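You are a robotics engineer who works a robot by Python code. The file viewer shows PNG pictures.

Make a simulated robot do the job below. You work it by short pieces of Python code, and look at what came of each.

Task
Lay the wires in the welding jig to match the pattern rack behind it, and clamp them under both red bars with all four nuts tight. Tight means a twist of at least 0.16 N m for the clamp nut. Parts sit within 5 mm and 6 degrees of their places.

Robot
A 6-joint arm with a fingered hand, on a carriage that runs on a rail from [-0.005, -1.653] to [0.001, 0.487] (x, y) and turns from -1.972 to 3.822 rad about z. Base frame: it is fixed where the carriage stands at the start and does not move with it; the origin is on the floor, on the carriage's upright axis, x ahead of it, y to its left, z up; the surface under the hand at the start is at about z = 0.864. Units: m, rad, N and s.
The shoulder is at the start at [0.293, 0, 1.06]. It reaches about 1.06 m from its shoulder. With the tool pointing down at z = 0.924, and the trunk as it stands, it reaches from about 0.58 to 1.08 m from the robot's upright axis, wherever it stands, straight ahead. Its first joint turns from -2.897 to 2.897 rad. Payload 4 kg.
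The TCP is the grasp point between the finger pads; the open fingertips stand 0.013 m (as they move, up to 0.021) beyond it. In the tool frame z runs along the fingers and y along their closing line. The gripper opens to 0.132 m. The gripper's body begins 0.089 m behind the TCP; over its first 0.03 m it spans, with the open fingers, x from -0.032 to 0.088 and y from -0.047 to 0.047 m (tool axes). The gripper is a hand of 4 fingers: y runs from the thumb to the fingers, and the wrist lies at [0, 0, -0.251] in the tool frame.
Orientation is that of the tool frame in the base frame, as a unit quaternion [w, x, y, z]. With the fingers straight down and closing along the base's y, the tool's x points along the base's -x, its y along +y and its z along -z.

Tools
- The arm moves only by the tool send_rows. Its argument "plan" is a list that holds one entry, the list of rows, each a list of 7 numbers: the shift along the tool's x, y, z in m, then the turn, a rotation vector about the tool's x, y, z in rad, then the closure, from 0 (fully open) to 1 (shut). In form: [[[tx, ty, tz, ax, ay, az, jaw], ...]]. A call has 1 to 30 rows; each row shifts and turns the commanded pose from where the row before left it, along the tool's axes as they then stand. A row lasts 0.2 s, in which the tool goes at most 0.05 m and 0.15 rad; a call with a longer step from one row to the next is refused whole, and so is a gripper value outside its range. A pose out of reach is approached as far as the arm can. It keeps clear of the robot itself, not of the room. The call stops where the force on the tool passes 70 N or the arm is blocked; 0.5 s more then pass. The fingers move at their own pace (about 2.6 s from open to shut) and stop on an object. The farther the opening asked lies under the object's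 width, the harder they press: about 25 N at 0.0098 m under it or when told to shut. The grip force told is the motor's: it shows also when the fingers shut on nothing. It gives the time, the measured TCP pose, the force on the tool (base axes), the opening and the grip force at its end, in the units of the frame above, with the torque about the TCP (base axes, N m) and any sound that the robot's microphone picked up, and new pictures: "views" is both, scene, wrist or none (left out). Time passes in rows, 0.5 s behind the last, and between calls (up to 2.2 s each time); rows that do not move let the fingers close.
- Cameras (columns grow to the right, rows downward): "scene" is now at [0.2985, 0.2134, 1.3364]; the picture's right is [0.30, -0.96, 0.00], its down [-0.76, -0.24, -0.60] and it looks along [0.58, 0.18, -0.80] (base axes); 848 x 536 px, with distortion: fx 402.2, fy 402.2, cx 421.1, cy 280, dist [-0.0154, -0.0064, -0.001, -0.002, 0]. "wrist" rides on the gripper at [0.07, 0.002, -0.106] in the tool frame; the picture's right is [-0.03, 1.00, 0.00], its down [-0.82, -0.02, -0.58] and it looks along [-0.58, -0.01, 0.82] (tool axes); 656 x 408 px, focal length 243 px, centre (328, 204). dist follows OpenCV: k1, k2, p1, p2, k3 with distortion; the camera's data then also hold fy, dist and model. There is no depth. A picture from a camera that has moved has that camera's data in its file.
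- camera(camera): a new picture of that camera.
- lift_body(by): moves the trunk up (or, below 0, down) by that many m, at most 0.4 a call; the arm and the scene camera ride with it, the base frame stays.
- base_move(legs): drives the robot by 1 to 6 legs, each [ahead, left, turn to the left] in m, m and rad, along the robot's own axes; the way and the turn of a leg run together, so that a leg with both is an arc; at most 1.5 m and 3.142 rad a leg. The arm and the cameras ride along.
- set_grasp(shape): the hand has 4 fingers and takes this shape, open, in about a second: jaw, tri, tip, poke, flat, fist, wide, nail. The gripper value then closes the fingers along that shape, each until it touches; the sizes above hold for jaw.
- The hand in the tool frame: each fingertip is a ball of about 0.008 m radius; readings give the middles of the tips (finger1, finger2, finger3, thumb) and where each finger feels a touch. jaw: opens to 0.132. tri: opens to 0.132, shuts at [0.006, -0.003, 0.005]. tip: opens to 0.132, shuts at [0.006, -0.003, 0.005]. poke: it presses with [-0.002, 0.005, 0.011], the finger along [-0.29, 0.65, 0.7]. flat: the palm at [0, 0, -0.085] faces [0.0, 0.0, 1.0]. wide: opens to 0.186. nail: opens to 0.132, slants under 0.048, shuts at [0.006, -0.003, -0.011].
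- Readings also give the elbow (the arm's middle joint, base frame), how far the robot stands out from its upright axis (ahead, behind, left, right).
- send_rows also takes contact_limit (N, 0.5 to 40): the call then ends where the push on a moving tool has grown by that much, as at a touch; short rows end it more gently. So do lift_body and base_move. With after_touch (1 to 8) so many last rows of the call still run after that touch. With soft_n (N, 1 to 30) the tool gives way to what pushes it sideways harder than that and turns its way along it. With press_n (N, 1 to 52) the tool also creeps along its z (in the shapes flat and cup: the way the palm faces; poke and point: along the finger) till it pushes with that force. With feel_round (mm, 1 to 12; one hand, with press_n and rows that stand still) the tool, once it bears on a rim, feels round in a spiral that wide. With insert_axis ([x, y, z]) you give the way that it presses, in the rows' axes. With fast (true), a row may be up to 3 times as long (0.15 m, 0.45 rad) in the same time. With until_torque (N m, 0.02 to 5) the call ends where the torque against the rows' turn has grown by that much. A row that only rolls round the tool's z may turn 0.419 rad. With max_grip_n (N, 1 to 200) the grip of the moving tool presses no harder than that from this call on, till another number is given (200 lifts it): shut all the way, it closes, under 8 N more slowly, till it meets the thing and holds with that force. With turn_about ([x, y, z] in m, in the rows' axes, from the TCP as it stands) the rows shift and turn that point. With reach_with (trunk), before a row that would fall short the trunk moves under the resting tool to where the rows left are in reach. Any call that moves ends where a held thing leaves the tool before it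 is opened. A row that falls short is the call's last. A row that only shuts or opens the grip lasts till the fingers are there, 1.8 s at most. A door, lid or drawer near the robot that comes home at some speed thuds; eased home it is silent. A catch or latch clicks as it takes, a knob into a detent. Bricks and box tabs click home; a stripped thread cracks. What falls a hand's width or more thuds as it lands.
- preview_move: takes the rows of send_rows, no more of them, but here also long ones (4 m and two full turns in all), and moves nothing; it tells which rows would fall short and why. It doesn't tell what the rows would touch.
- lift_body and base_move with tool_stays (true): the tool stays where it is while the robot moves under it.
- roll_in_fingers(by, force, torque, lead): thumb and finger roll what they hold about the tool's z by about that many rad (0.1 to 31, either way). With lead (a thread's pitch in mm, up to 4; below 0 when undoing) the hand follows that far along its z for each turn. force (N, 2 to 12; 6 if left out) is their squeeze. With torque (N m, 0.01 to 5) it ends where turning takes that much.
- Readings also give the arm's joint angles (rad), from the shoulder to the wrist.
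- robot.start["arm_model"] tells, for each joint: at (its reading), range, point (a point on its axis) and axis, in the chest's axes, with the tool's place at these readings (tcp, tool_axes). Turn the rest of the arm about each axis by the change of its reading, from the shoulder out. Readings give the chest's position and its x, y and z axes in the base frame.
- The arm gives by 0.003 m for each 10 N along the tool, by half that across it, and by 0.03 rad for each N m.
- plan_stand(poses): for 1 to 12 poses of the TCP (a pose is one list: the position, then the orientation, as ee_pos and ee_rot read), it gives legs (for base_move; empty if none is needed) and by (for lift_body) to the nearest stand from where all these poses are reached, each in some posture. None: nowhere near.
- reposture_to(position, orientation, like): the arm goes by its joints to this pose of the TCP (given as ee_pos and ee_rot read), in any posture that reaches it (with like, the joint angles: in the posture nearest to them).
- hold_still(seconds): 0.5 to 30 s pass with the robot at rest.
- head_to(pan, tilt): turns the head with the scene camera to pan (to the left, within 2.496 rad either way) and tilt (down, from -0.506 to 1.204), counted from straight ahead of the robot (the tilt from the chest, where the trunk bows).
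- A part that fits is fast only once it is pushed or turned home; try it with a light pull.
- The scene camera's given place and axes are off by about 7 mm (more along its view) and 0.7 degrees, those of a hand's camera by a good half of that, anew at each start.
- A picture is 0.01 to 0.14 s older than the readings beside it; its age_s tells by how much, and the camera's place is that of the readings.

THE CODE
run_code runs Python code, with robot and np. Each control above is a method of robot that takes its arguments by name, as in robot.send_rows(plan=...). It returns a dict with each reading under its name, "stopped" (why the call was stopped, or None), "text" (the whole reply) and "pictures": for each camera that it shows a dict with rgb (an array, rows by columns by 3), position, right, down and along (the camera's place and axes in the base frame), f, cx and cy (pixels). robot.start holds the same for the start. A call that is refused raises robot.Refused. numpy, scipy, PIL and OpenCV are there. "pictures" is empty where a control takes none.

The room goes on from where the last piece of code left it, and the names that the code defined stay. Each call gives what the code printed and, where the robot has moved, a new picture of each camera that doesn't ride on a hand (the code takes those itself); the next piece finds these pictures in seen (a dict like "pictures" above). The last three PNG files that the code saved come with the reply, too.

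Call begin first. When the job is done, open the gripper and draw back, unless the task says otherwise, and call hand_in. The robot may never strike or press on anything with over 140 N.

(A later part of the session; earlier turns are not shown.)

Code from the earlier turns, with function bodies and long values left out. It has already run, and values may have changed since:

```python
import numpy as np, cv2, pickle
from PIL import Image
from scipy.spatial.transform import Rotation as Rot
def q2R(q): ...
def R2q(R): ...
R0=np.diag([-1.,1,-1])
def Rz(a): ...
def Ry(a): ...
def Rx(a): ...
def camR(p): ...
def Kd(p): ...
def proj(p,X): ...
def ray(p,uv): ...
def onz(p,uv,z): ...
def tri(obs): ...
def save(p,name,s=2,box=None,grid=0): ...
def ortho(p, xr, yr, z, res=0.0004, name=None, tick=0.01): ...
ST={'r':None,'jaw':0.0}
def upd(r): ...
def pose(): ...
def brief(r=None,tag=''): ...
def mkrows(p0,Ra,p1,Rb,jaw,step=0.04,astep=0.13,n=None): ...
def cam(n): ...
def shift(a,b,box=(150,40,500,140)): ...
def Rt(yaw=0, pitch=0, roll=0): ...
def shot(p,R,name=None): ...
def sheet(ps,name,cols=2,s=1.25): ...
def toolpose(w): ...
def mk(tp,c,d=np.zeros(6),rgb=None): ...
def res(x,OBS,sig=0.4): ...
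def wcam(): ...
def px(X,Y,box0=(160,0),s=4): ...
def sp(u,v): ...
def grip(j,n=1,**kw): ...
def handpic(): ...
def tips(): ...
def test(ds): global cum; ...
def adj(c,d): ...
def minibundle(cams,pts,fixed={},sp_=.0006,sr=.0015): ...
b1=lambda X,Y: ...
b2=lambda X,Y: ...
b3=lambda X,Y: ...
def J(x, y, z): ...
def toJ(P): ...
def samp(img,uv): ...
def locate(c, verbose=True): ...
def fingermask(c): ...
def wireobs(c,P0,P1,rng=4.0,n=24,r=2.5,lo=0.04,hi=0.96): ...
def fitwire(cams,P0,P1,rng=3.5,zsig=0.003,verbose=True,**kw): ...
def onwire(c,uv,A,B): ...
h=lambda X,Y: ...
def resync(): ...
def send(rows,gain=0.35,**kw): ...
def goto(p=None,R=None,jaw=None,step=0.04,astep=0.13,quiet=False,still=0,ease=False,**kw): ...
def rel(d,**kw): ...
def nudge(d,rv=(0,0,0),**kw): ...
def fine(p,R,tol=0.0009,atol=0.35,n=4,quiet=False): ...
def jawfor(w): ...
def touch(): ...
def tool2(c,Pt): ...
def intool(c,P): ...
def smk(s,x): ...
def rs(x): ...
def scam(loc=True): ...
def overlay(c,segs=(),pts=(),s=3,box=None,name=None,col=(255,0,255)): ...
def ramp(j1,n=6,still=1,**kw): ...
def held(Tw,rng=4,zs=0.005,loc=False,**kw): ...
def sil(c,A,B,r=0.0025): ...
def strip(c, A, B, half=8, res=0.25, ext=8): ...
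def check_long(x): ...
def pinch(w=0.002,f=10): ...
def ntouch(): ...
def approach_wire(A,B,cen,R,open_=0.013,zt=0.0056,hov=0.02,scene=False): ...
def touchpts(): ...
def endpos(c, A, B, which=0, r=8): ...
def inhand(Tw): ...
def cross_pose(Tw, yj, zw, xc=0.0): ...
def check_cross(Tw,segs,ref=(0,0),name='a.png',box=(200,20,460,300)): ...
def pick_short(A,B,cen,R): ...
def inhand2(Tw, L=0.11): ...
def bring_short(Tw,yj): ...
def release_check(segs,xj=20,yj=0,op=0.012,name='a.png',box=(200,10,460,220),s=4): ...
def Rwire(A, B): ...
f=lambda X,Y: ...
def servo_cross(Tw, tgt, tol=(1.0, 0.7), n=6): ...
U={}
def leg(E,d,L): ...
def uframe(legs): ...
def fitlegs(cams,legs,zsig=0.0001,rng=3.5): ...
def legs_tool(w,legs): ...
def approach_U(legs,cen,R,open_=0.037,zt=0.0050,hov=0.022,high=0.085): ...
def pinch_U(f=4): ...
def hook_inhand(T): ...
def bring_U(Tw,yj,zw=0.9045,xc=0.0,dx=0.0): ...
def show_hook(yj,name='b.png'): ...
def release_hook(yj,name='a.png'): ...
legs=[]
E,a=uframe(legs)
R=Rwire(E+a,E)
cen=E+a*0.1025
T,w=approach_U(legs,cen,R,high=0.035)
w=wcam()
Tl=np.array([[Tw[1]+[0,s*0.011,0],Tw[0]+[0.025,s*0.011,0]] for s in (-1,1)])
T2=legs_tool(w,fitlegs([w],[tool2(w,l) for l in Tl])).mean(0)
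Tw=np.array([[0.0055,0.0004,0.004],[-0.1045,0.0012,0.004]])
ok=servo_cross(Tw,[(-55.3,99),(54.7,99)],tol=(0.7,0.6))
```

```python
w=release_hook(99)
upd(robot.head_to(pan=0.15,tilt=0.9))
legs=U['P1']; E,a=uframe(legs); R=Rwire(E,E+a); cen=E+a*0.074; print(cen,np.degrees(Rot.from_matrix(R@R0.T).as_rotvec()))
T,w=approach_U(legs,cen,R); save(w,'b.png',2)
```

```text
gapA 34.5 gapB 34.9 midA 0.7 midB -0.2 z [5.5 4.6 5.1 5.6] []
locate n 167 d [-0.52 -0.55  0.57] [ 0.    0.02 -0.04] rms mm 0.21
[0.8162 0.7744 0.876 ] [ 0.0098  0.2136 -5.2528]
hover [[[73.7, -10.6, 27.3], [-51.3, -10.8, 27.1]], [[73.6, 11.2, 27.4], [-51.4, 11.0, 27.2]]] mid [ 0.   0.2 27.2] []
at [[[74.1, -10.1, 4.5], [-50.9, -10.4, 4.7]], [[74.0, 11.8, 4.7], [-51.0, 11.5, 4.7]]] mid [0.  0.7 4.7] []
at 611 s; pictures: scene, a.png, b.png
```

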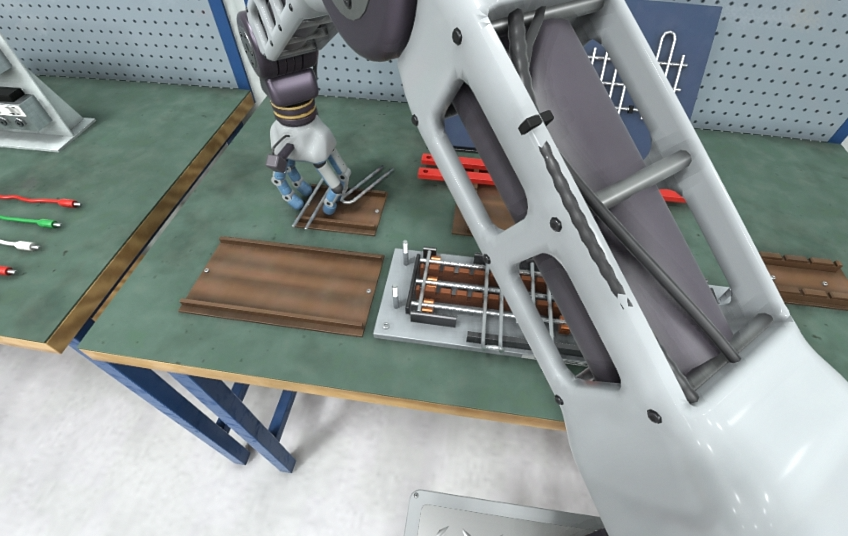

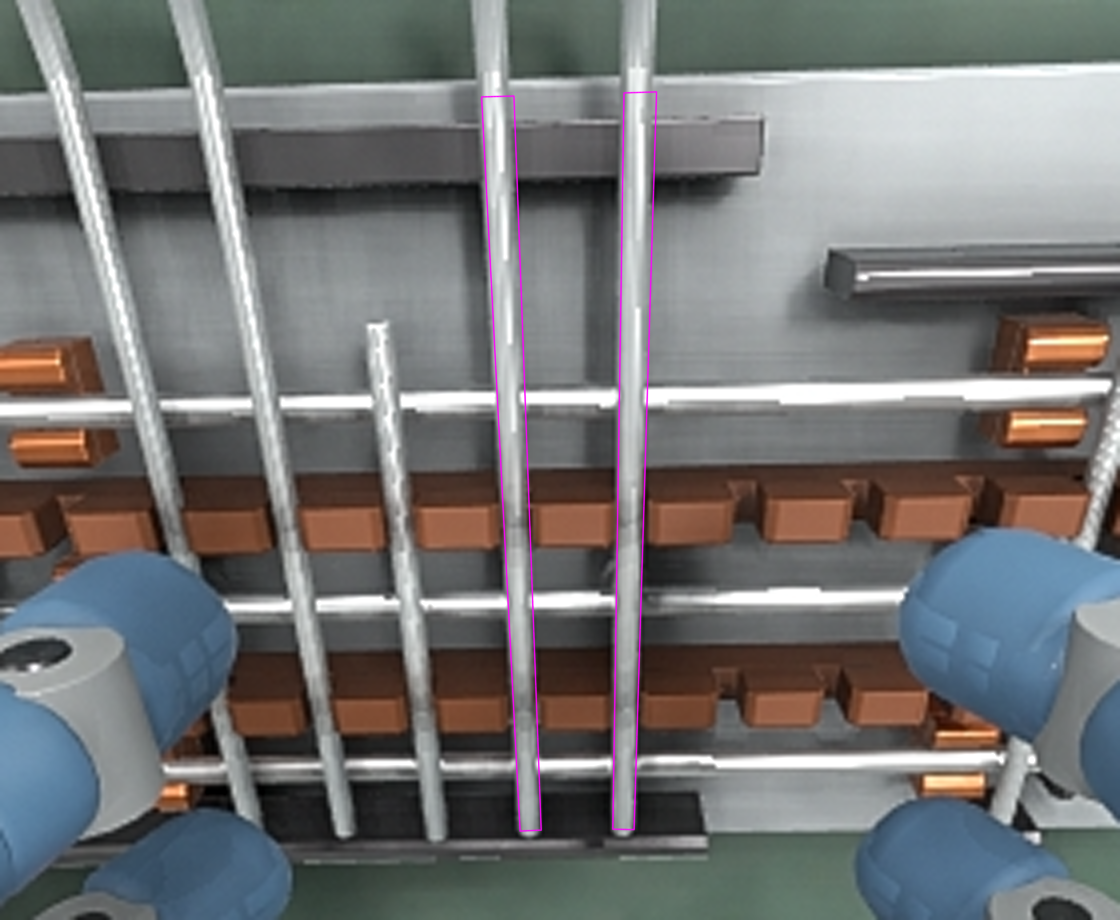

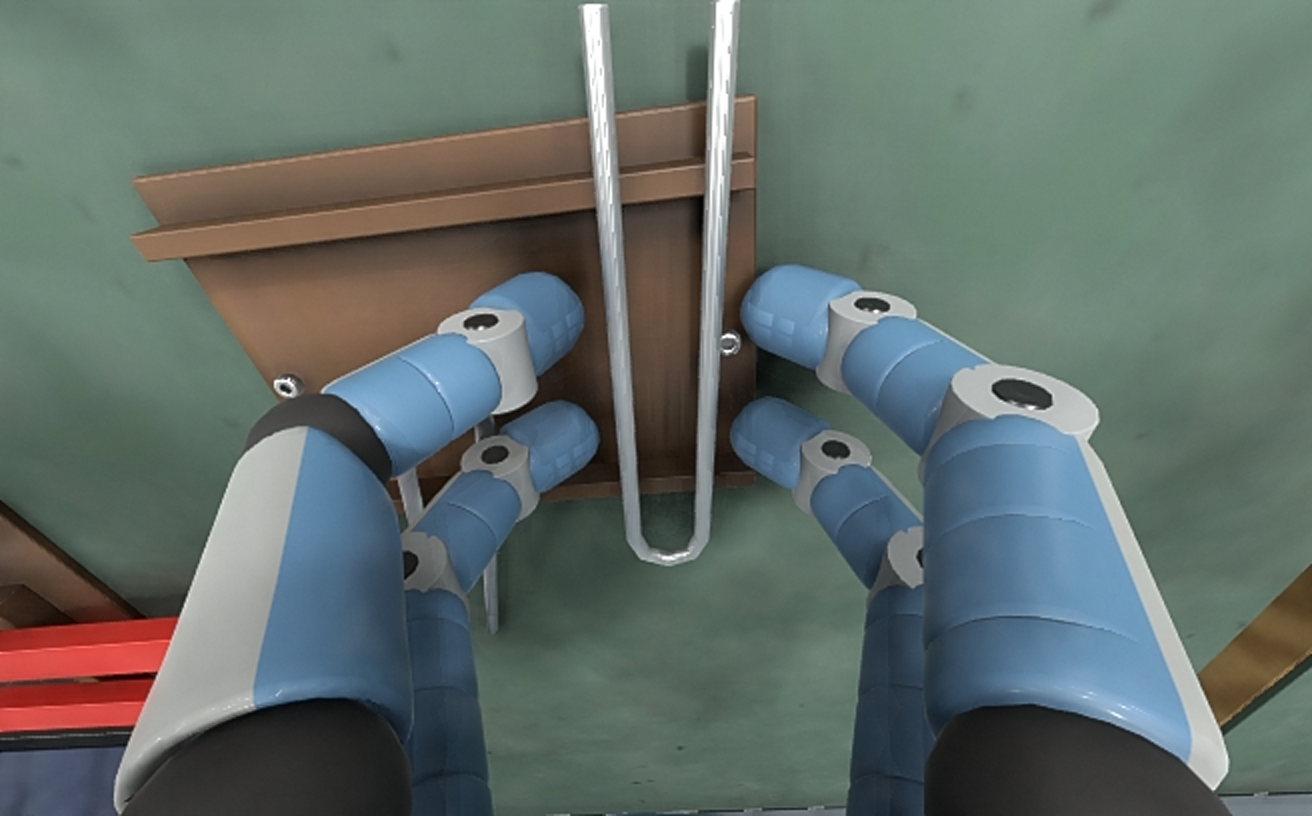

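```python
def settle_U(legs,zt=0.005,n=5):
    for i in range(n):
        w=wcam(); T=legs_tool(w,fitlegs([w],legs)); m=T.mean(0); mid=m[0]+(m[1]-m[0])*(0-m[0,0])/(m[1,0]-m[0,0]); print('mid',np.round(mid*1e3,1))
        e=np.array([0,mid[1],mid[2]-zt])
        if abs(e[1])<0.0011 and abs(e[2])<0.0007: break
        nudge(pose()[1]@e*0.8,quiet=True)
    return T
nudge(pose()[1]@[0.003,0,0],quiet=True); T=settle_U(legs)
pinch_U(4); assert ntouch()==4
rel([0,0,0.006],step=0.003,quiet=True); rel([0,0,0.065],step=0.012,ease=True,quiet=True); print(touch())
def pin_inhand(T):
    w=wcam(); tp=[t for t in touchpts() if t]; z=np.mean([t[2] for t in tp]) if len(tp)==4 else 0.005
    T=np.array(T); T[:,:,2]=z
    L=fitlegs([w],[tool2(w,l) for l in T]); Es=[intool(w,endpos(w,A,B,0,r=4)[0]) for A,B in L]; T=legs_tool(w,L)
    m=T.mean(0); a=(m[1]-m[0])/np.linalg.norm(m[1]-m[0]); E=np.mean(Es,0); Tw=np.array([E,E+a*0.11])
    print('pin in hand',np.round(Tw*1e3,1).tolist(),'ends',np.round(np.array(Es)*1e3,1).tolist()); return Tw,w
Tw,w=pin_inhand(T)
upd(robot.head_to(pan=0.0,tilt=0.95))
ok=bring_U(Tw,165,zw=0.902)
def show_pin(yj,name='b.png'):
    w=locate(wcam()); z=tool2(w,Tw)[:,2].mean()
    overlay(w,sil(w,J(-55,yj-11,z),J(76,yj-11,z))+sil(w,J(-55,yj+11,z),J(76,yj+11,z)),[],3.5,(200,0,460,330),name)
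show_pin(165); print(ok,touch())
```

```text
mid [0.  0.3 4.4]
gapA 33.2 gapB 29.4 midA -0.5 midB 0.3 z [5.  4.9 5.  5.5] []
 pos [0.8135 0.7744 0.8798] rv [ 0.1  0.2 -5.4] F [-0.3, 0.0, -0.3] T [-0.01, 0.02, 0.03] w 0.022 g 3.6 stop None
gapA 23.2 gapB 23.4 midA 1.6 midB 0.7 z [5.9 5.3 5.4 4.4] ['touch: [[0.0185, 0.0148, 0.0043], [-0.0176, 0.0134, 0.0041], [-0.0192, -0.0128, 0.0043], [0.0184, -0.012, 0.0037]]']
['touch: [[0.0186, 0.016, 0.0049], [-0.0176, 0.0135, 0.0041], [-0.0189, -0.0137, 0.0042], [0.0184, -0.0121, 0.0046]]']
pin in hand [[71.1, 3.4, 4.5], [-38.9, -0.2, 4.4]] ends [[71.4, -7.5, 4.5], [70.8, 14.3, 4.5]]
['touch: [[0.0194, 0.0146, 0.0037], [-0.0189, 0.0139, 0.0042], [-0.0187, -0.0129, 0.0044], [0.0179, -0.012, 0.004]]']
 pos [0.6734 0.5294 0.9062] rv [-0.2  0.1  1.9] F [0.1, 0.0, -1.1] T [0.03, 0.02, -0.02] w 0.022 g 3.5 stop None
['touch: [[0.0187, 0.0131, 0.0038], [-0.0176, 0.013, 0.0038], [-0.0187, -0.0136, 0.0036], [0.0176, -0.0123, 0.0039]]']
err [[0.4, 1.4], [0.4, 0.9]] z [902.6 902.5]
err [[0.4, -0.1], [0.4, 0.3]] z [901.4 902.2]
locate n 68 d [-0.68 -1.02  0.22] [-0.01 -0.   -0.02] rms mm 0.20
True ['touch: [[0.0186, 0.0142, 0.0041], [-0.0173, 0.0125, 0.0043], [-0.019, -0.0144, 0.0036], [0.0184, -0.0118, 0.0038]]']
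at 624 s; pictures: scene, b.png
```

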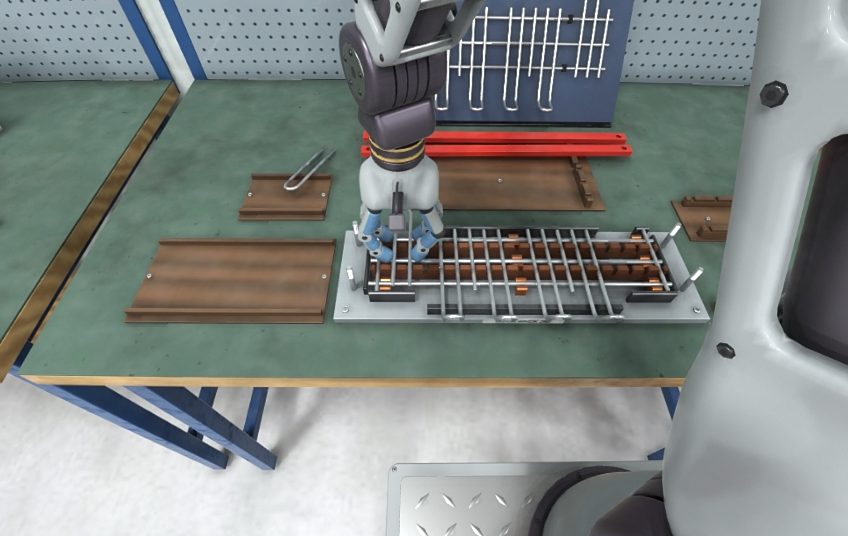

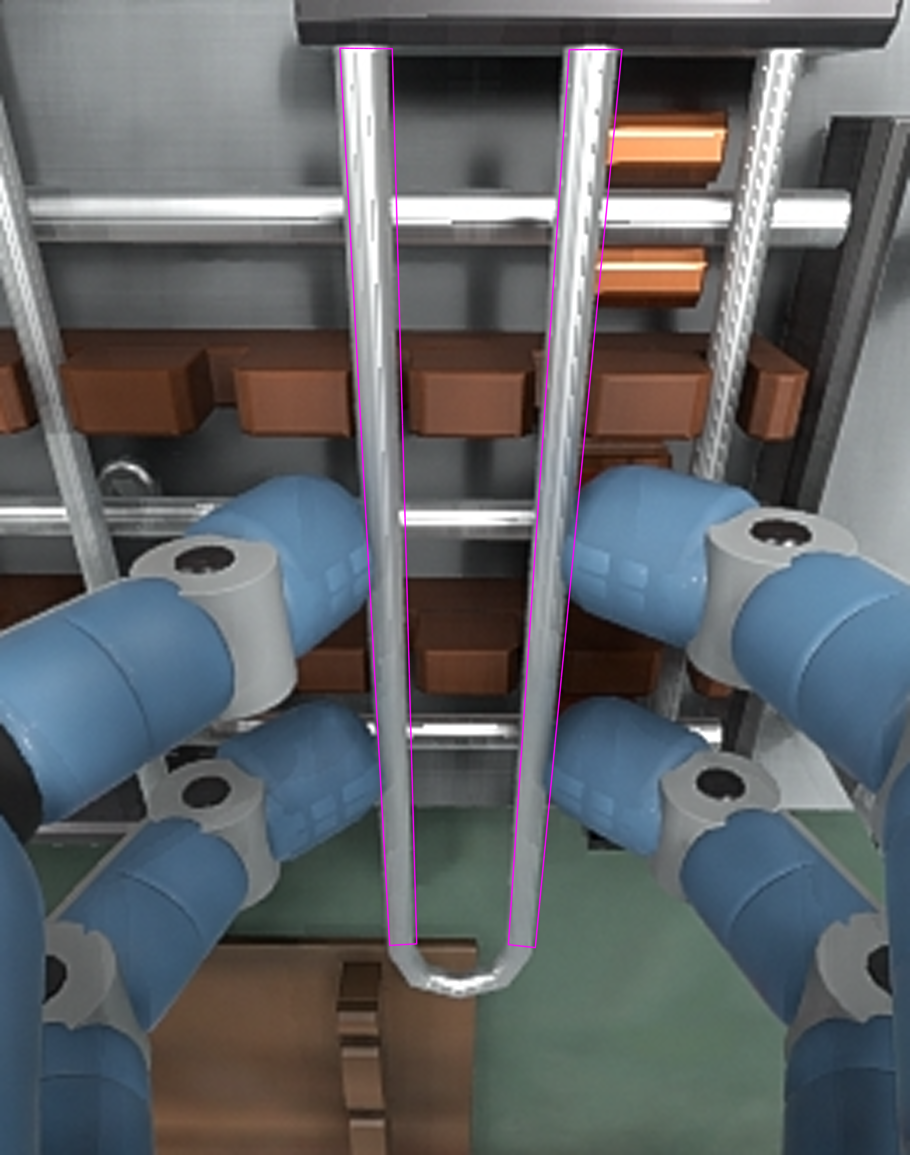

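```python
def release_pin(yj,name='a.png'):
    grip(jawfor(0.034),2); print(tips(),touch())
    rel([0,0,0.045],quiet=True)
    goto(J(15,yj,0.975),Rt(0),jaw=0.4,still=3,quiet=True)
    w=locate(wcam()); z=.889
    overlay(w,sil(w,J(-55,yj-11,z),J(76,yj-11,z))+sil(w,J(-55,yj+11,z),J(76,yj+11,z)),[],4,(190,0,470,230),name); return w
w=release_pin(165)
upd(robot.head_to(pan=0.1,tilt=0.85))
goto([0.76,0.68,0.99],Rt(-90),quiet=True)
goto([0.853,0.704,0.97],Rt(-180),jaw=jawfor(0.052),still=2)
print([l for l in ST['r']['text'].split('\n') if 'joint' in l])
E,a=uframe(U['P2']); print(E,a)
sl=a[2]/abs(a[0]); print('slope along x',np.degrees(np.arctan(sl)))
m=E+a*(0.853-E[0])/a[0]; print(m)
Rp=Rwire(np.array([1,0,-0.17]),np.zeros(3)); print(Rp)
tg=m-Rp[:,2]*0.0055
goto(tg-Rp[:,2]*0.025,Rp,ease=True); fine(tg-Rp[:,2]*0.025,Rp)
w=wcam(); overlay(w,sil(w,*U['P2'][0])+sil(w,*U['P2'][1]),[],2.5,(150,0,500,330),'b.png')
```

```text
gapA 35.3 gapB 33.9 midA 0.3 midB -0.3 z [4.7 4.2 5.5 5.8] []
locate n 155 d [-0.07 -0.87 -0.81] [0.06 0.01 0.03] rms mm 0.16
 pos [0.8516 0.7024 0.9713] rv [  -0.2    0.2 -179.7] F [-0.1, -0.1, 0.3] T [-0.02, -0.02, -0.03] w 0.0508 g 0.0 stop None
['joint angles: [-0.599, 0.752, 0.0, 1.246, 0.003, 1.145, 2.164]', "joints allow a turn about the tool's z of: [0.698, -5.061]"]
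[0.9382 0.6746 0.8612] [-0.9312  0.3246  0.1658]
slope along x 10.0938510340362
[0.853  0.7043 0.8764]
[[ 0.9859  0.     -0.1676]
 [ 0.     -1.     -0.    ]
 [-0.1676  0.     -0.9859]]
 pos [0.858  0.7048 0.9071] rv [ -14.7    0.4 -179.2] F [-0.4, -0.4, -0.3] T [-0.01, -0.01, 0.0] w 0.0508 g 0.1 stop None
fine0 pos [0.858  0.7048 0.9071] rv [ -14.7    0.4 -179.2] F [-0.4, -0.4, -0.3] T [-0.01, -0.01, 0.0] w 0.0508 g 0.1 stop None
at 636 s; pictures: scene, a.png, b.png
```

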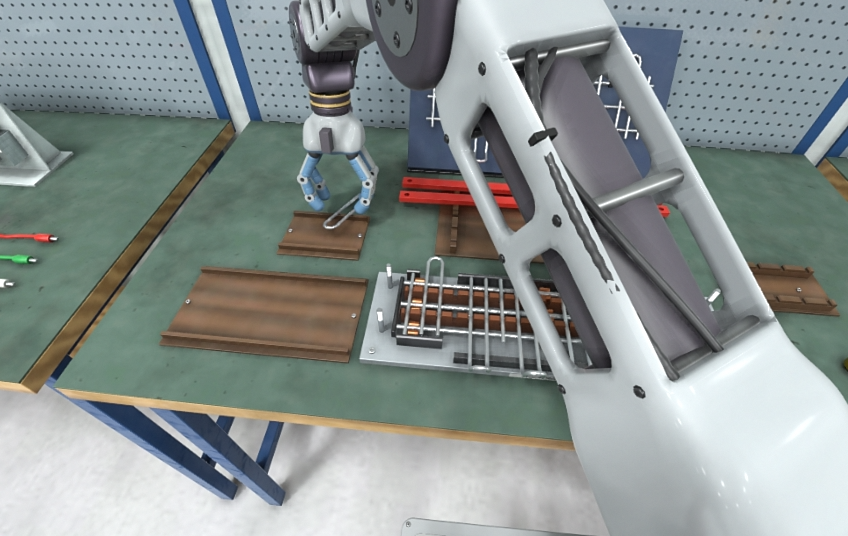

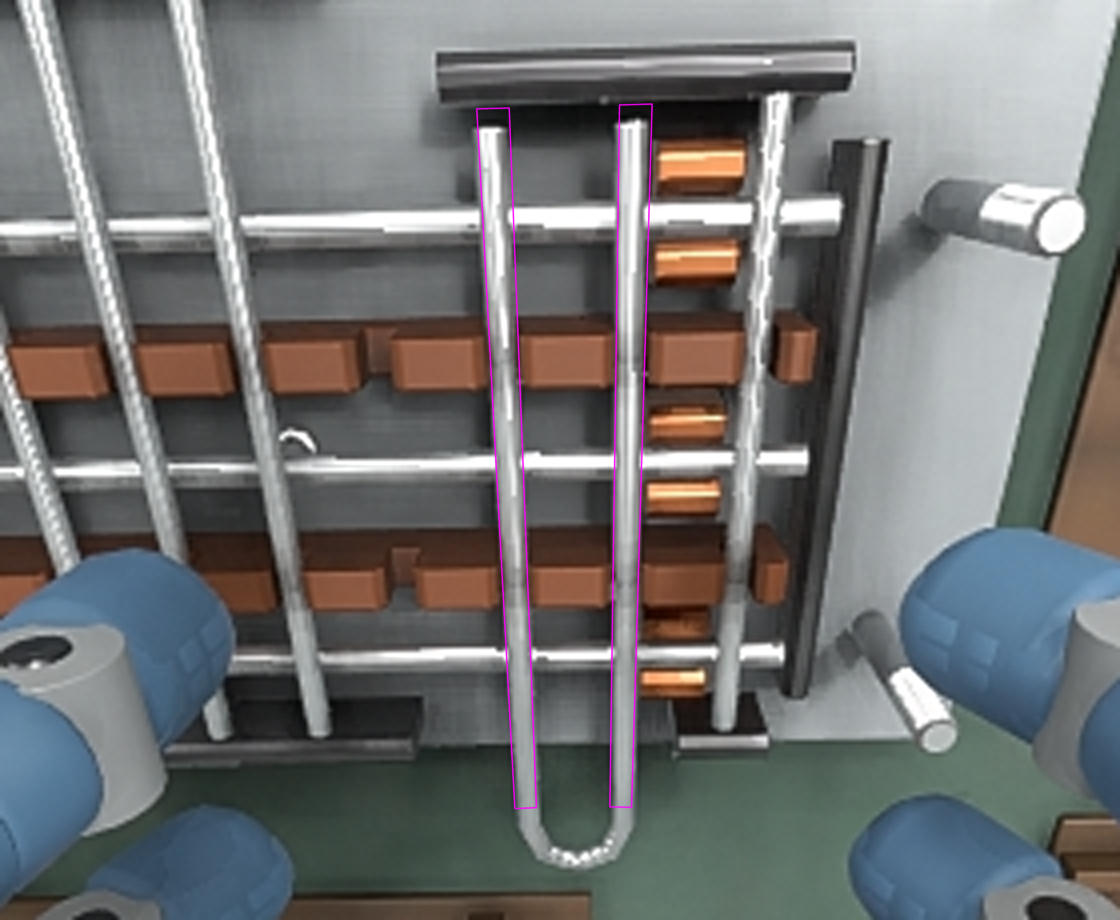

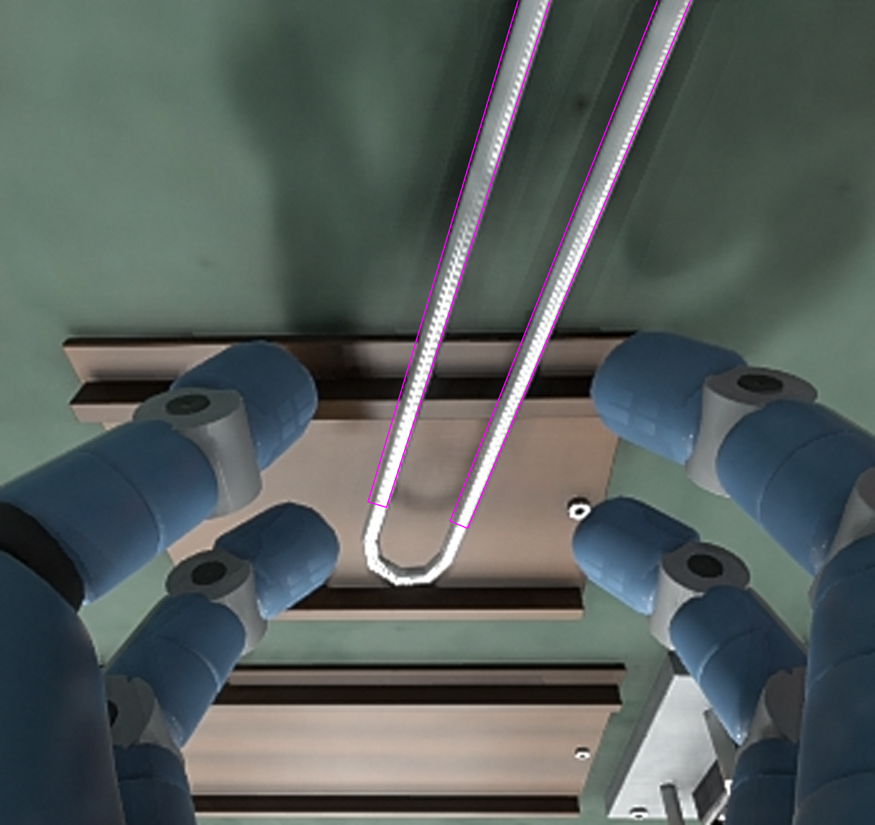

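```python
r=goto(tg,Rp,step=0.003,contact_limit=2.5); print(touch())
if not r['stopped']:
    fine(tg,Rp); ims=[]
    for wd in (0.043,0.036,0.0315):
        grip(jawfor(wd),1,max_grip_n=3); w=wcam(); ims.append(save(w,None,2,(190,0,470,330))); print(tips(),touch())
    Image.fromarray(np.hstack(ims)).save('a.png')
```

```text
pos [0.8518 0.7057 0.8801] rv [ -14.7    0.4 -179.2] F [-0.5, -0.1, 0.1] T [0.0, -0.02, 0.02] w 0.0508 g 0.0 stop None
[]
fine3 pos [0.8542 0.7053 0.8838] rv [ 14.9  -0.4 179.2] F [0.0, 0.6, -0.1] T [0.0, 0.02, 0.01] w 0.0508 g 0.1 stop None
gapA 43.0 gapB 43.3 midA 0.7 midB -0.6 z [6.3 5.  6.4 6. ] []
gapA 34.5 gapB 34.1 midA -0.2 midB -0.0 z [5.  5.3 4.6 5.1] []
gapA 29.7 gapB 29.5 midA 0.1 midB 0.9 z [4.5 4.9 5.3 5.2] []
at 644 s; pictures: scene, a.png
```

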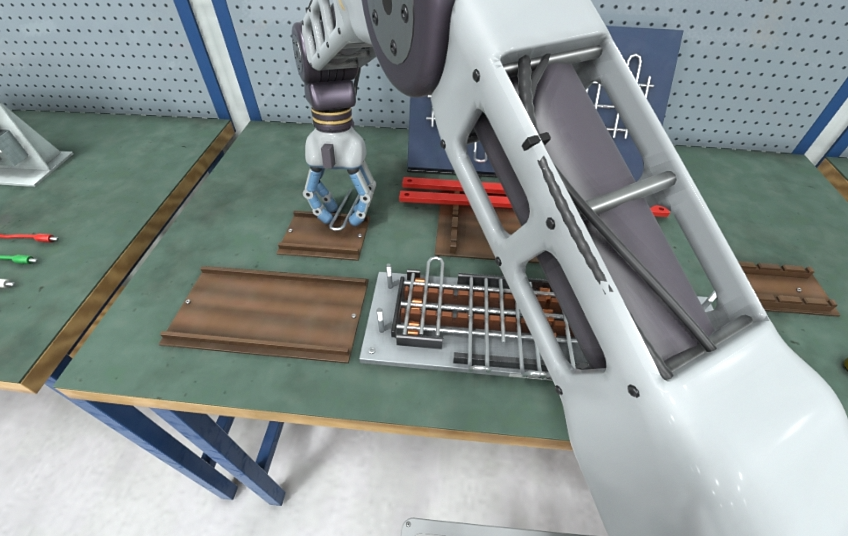

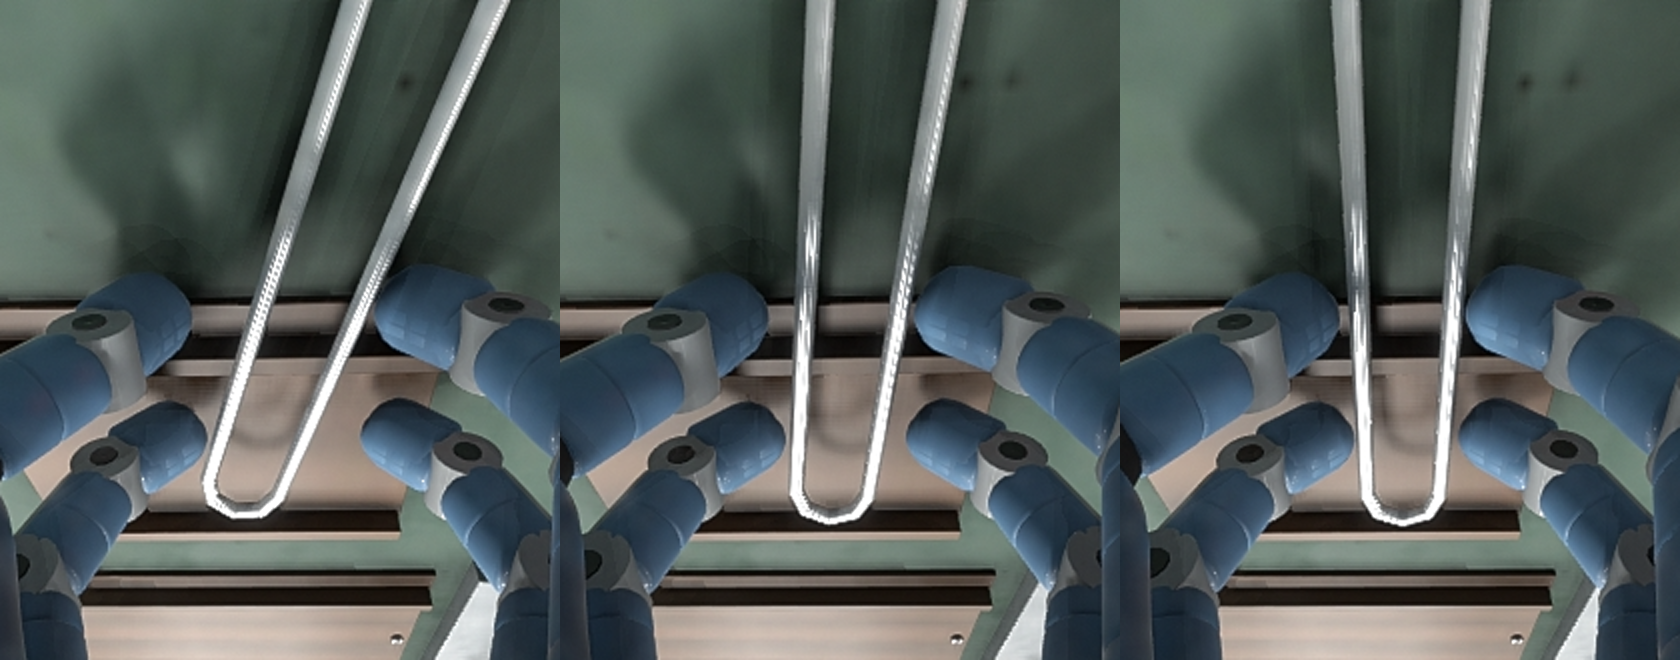

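```python
legs=[(np.array([0.93,y,0.8761-0.074*0.16]),np.array([0.82,y,0.8761+0.036*0.16])) for y in (0.7155,0.6935)]
Sx=scam(); L=fitlegs([w],legs,rng=4); print(np.round(legs_tool(w,L)*1e3,1).tolist()); legs=L
T=settle_U(legs); print(np.round(T*1e3,1).tolist())
grip(1.0,4,max_grip_n=4); brief(); print(tips(),touch())
if ntouch()==4:
    rel([0,0,0.008],step=0.003); print(touch())
    upd(robot.hold_still(seconds=2)); print(touch())
save(wcam(),'a.png',2,(190,0,470,330))
```

```text
[[[78.1, -8.1, 6.4], [-33.3, -11.4, 7.4]], [[78.2, 13.8, 6.3], [-33.2, 10.4, 7.3]]]
mid [0.  0.5 7. ]
mid [ 0.  -0.9  4.3]
[[[78.6, -9.3, 3.8], [-32.8, -12.7, 4.6]], [[78.6, 12.3, 3.7], [-32.8, 8.8, 4.5]]]
 pos [0.8529 0.7037 0.8811] rv [ 14.9  -0.4 179.2] F [-0.9, -0.4, 0.3] T [0.02, -0.05, 0.04] w 0.0215 g 4.0 stop None
gapA 23.7 gapB 22.1 midA 0.3 midB -0.5 z [6.2 5.1 5.  6.1] ['touch: [[0.0174, 0.0148, 0.0039], [-0.0184, 0.0136, 0.0046], [-0.0185, -0.0131, 0.0034], [0.0179, -0.0122, 0.0035]]']
 pos [0.8531 0.7043 0.89  ] rv [ 14.9  -0.4 179.2] F [0.0, -0.3, -0.7] T [-0.01, -0.02, -0.01] w 0.0215 g 3.9 stop None
['touch: [[0.0182, 0.014, 0.0037], [-0.0183, 0.0122, 0.0042], [-0.0184, -0.0144, 0.0044], [0.0178, -0.0131, 0.004]]']
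['touch: [[0.0176, 0.0142, 0.0039], [-0.018, 0.0128, 0.0045], [-0.0176, -0.0141, 0.0041], [0.0178, -0.0132, 0.0045]]']
at 648 s; pictures: scene, a.png
```

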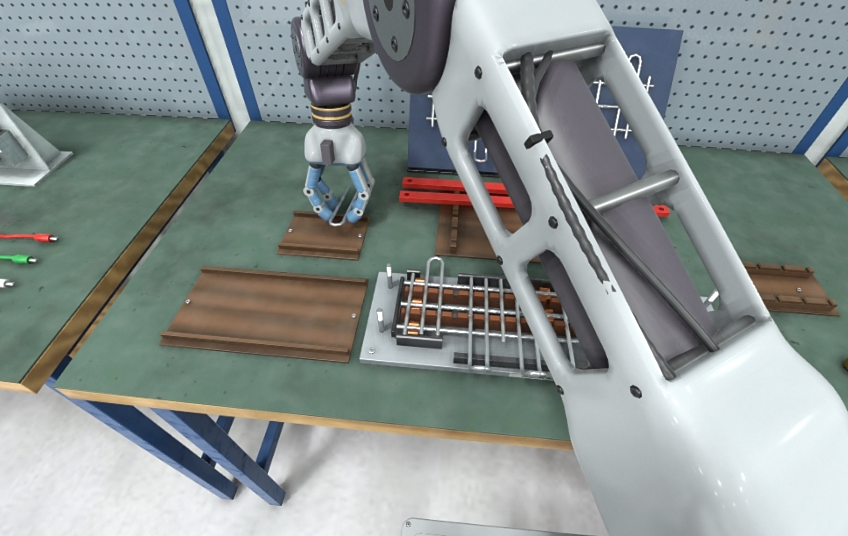

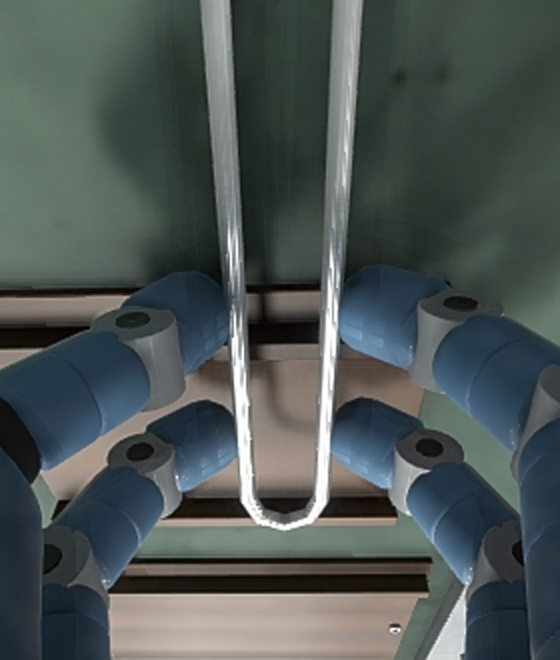

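```python
rel([0,0,0.07],step=0.012,ease=True,quiet=True)
goto([0.76,0.68,0.975],Rt(-178),ease=True,step=0.025,astep=0.06,quiet=True)
goto([0.70,0.62,1.0],Rt(-90),ease=True,step=0.025,astep=0.1); print(touch())
w=wcam(); Sx=scam()
T0=np.array([[[0.085,-0.009,0.004],[-0.04,-0.012,0.004]],[[0.085,0.013,0.004],[-0.04,0.010,0.004]]])
L=fitlegs([w,Sx],[tool2(w,l) for l in T0],zsig=0.003,rng=4); T=legs_tool(w,L); print(np.round(T*1e3,1).tolist())
for A,B in L: E,g=endpos(Sx,A,B,0,r=10); print('end by scene',np.round(intool(w,E)*1e3,1),g)
m=T.mean(0); A,B=tool2(w,m); a=(B-A)/np.linalg.norm(B-A)
for c in (w,Sx): E,g=endpos(c,A,A+a*0.142,1,r=10); print('apex',np.round(intool(w,E)*1e3,1),g)
uv=proj(Sx,pose()[0])[0]; overlay(Sx,sil(Sx,*L[0])+sil(Sx,*L[1]),[],7,(uv[0]-100,uv[1]-50,uv[0]+80,uv[1]+40),'a.png'); overlay(w,sil(w,*L[0])+sil(w,*L[1]),[],2.5,(190,0,470,330),'b.png')
```

```text
pos [0.6994 0.6194 1.0006] rv [ -0.    0.1 -90. ] F [-0.2, -0.2, -0.3] T [0.0, -0.01, -0.02] w 0.0215 g 4.2 stop None
['touch: [[0.0179, 0.0143, 0.0039], [-0.0181, 0.0136, 0.0036], [-0.0181, -0.0143, 0.0045], [0.0181, -0.0138, 0.0043]]']
[[[85.0, -9.9, 4.4], [-40.0, -10.9, 2.9]], [[85.0, 11.7, 3.5], [-40.0, 10.6, 2.3]]]
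end by scene [94.4 -9.8  4.5] 50.946365
end by scene [92.9 11.8  3.6] 47.624954
apex [-59.   -0.3   2.4] 98.08701
apex [-51.4  -0.2   2.5] 19.949753
at 658 s; pictures: scene, a.png, b.png
```

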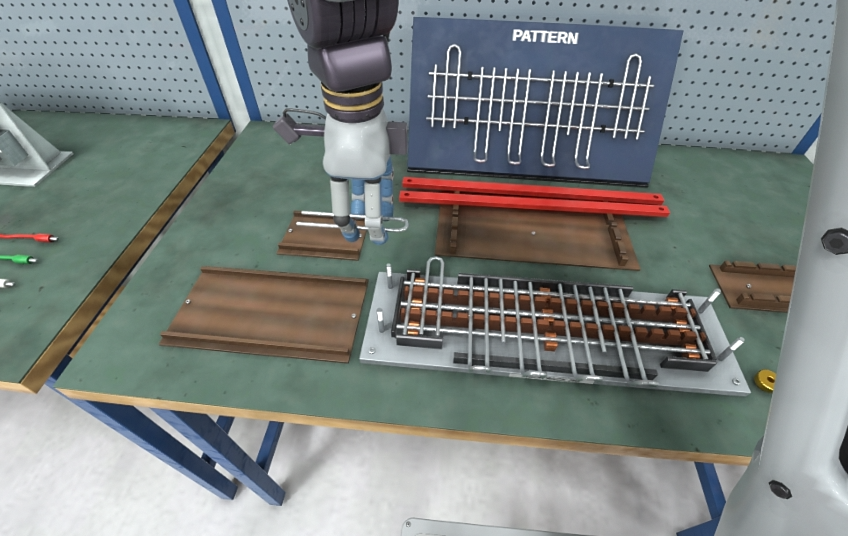

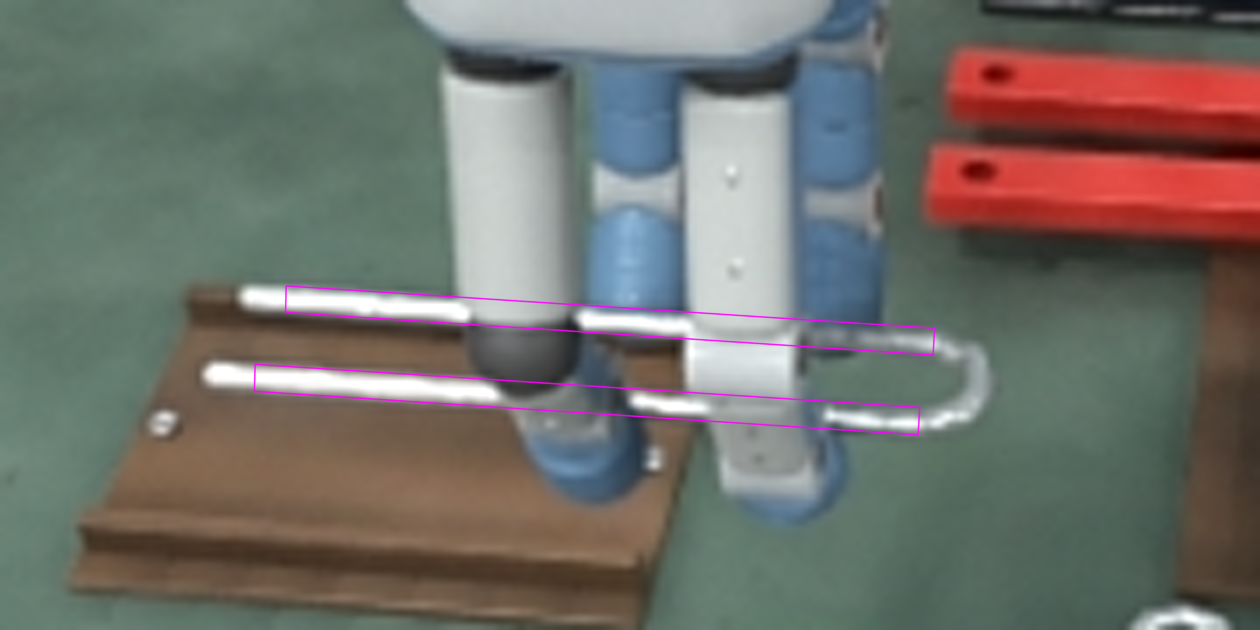

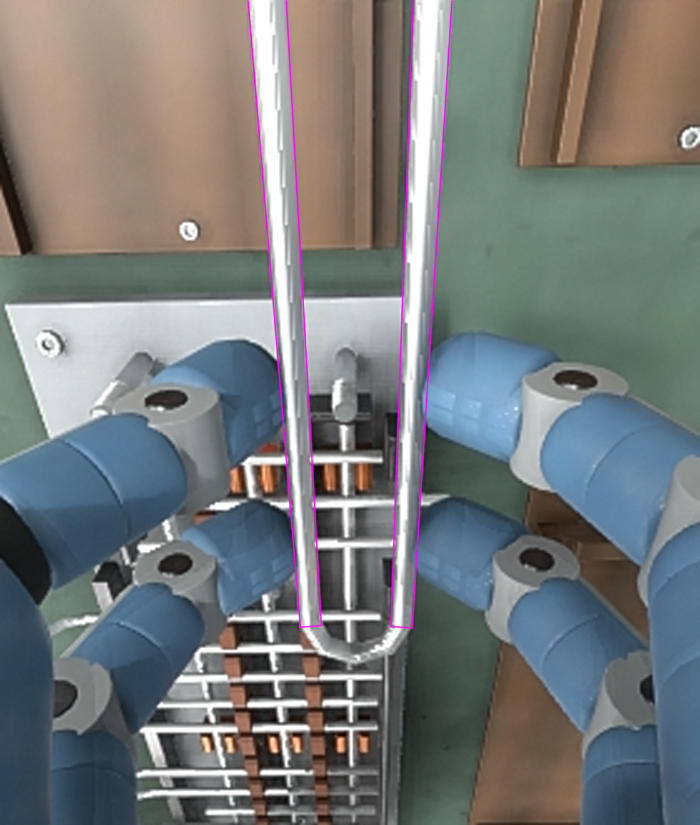

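```python
print(intool(w,onz(w,(190+352/2.5,661/2.5),tool2(w,[0,0,0.003])[2])))
goto([0.70,0.45,0.985],Rt(0),ease=True,step=0.025,astep=0.1); print(touch())
upd(robot.head_to(pan=-0.3,tilt=0.95))
goto(J(100,-120,0.96),Rt(0),ease=True,step=0.025,quiet=True)
w=wcam(); T[:,:,2]=0.004; T=legs_tool(w,fitlegs([w],[tool2(w,l) for l in T])); m=T.mean(0); a=(m[1]-m[0])/np.linalg.norm(m[1]-m[0])
E=m[0]+a*(0.0933-m[0,0])/a[0]; Tw=np.array([E,E+a*0.11]); print(Tw*1e3)
ok=bring_U(Tw,-165,zw=0.9073); show_pin(-165); print(ok,touch())
```

```text
[[-0.0529 -0.001   0.003 ]]
 pos [0.7013 0.4487 0.986 ] rv [ 0.1 -0.2  0. ] F [-0.6, 0.1, -0.1] T [0.03, -0.01, -0.02] w 0.0215 g 4.2 stop None
['touch: [[0.0183, 0.0141, 0.0041], [-0.0181, 0.0133, 0.0044], [-0.0183, -0.0147, 0.0049], [0.0172, -0.0127, 0.004]]']
[[ 93.3      1.1319   3.9993]
 [-16.6953   0.1146   3.9999]]
['touch: [[0.0179, 0.0126, 0.0043], [-0.0186, 0.0127, 0.0048], [-0.018, -0.0139, 0.0038], [0.0179, -0.0124, 0.0042]]']
 pos [0.6938 0.1992 0.9141] rv [-0.1  0.3  0.7] F [0.1, -0.4, -1.6] T [-0.02, 0.01, -0.01] w 0.0215 g 3.7 stop None
['touch: [[0.0183, 0.0125, 0.0044], [-0.0189, 0.0126, 0.0046], [-0.0175, -0.014, 0.0042], [0.0181, -0.0133, 0.0038]]']
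err [[0.7, 1.1], [0.7, 0.6]] z [909.9 909.3]
err [[-0.2, 0.5], [-0.2, 1.0]] z [908.7 908.3]
err [[0.0, -0.0], [0.0, -0.4]] z [908.9 908.5]
locate n 96 d [-0.32 -0.07  0.4 ] [ 0.01 -0.01 -0.02] rms mm 0.13
True ['touch: [[0.0179, 0.0133, 0.0041], [-0.0183, 0.0127, 0.0039], [-0.0183, -0.014, 0.0045], [0.0182, -0.0124, 0.0042]]']
at 673 s; pictures: scene, b.png
```

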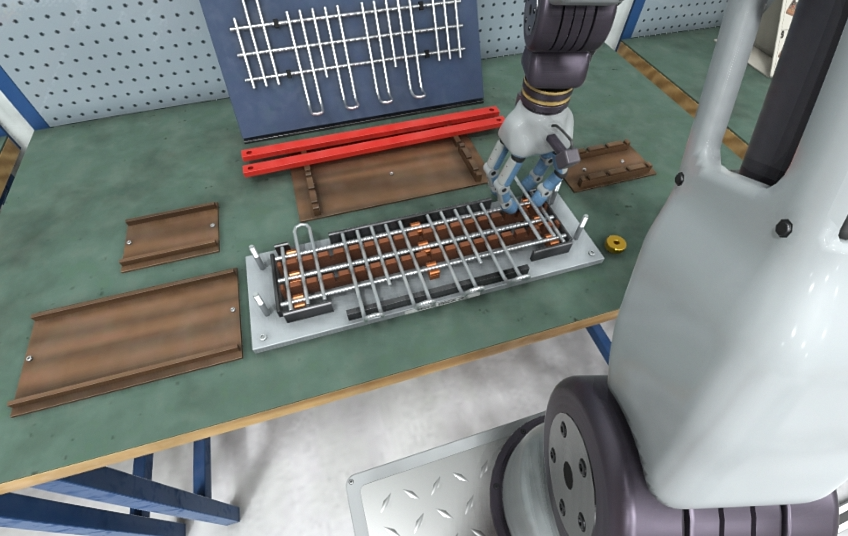

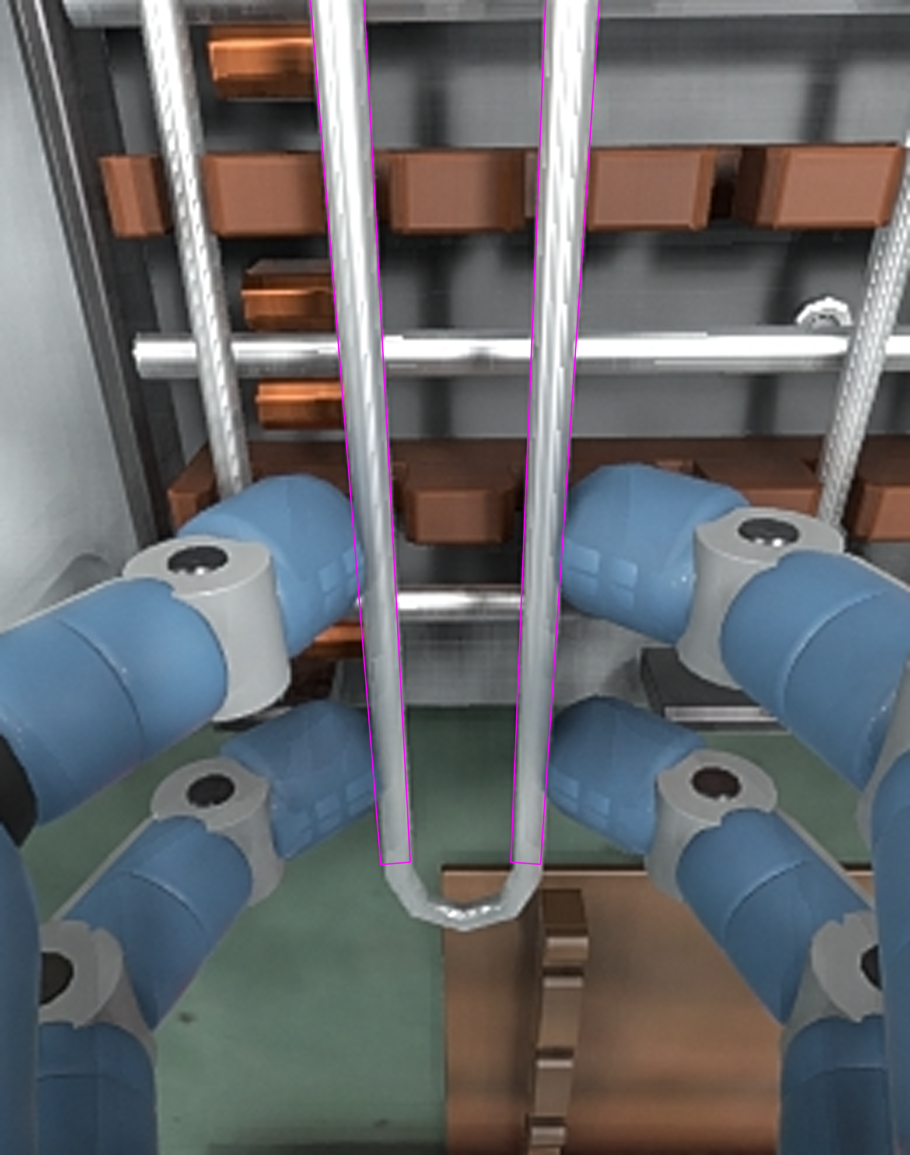

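```python
w=release_pin(-165)
O=[]
for x,y,pit in [(25,-130,0),(25,0,0),(25,130,0)]:
    goto(J(x,y,1.01),Rt(0,12),jaw=0,still=2,quiet=True); O.append(locate(wcam()))
ims=[ortho(c,(0.53,0.76),yr,0.889,res=0.0003) for c,yr in zip(O[::-1],[(0.445,0.615),(0.285,0.445),(0.115,0.285)])]
Image.fromarray(np.hstack(ims)).save('b.png')
```

```text
gapA 34.0 gapB 34.4 midA 0.2 midB 0.9 z [5.5 7.  5.6 4.3] []
locate n 155 d [-0.14 -0.63  0.41] [-0.02 -0.02 -0.03] rms mm 0.15
locate n 229 d [-0.42 -0.88  0.78] [-0.01 -0.    0.05] rms mm 0.16
locate n 308 d [-0.09  0.03  0.09] [ 0.01 -0.01  0.03] rms mm 0.17
locate n 233 d [ 0.05 -0.83  0.47] [ 0.05 -0.   -0.03] rms mm 0.18
at 680 s; pictures: scene, a.png, b.png
```

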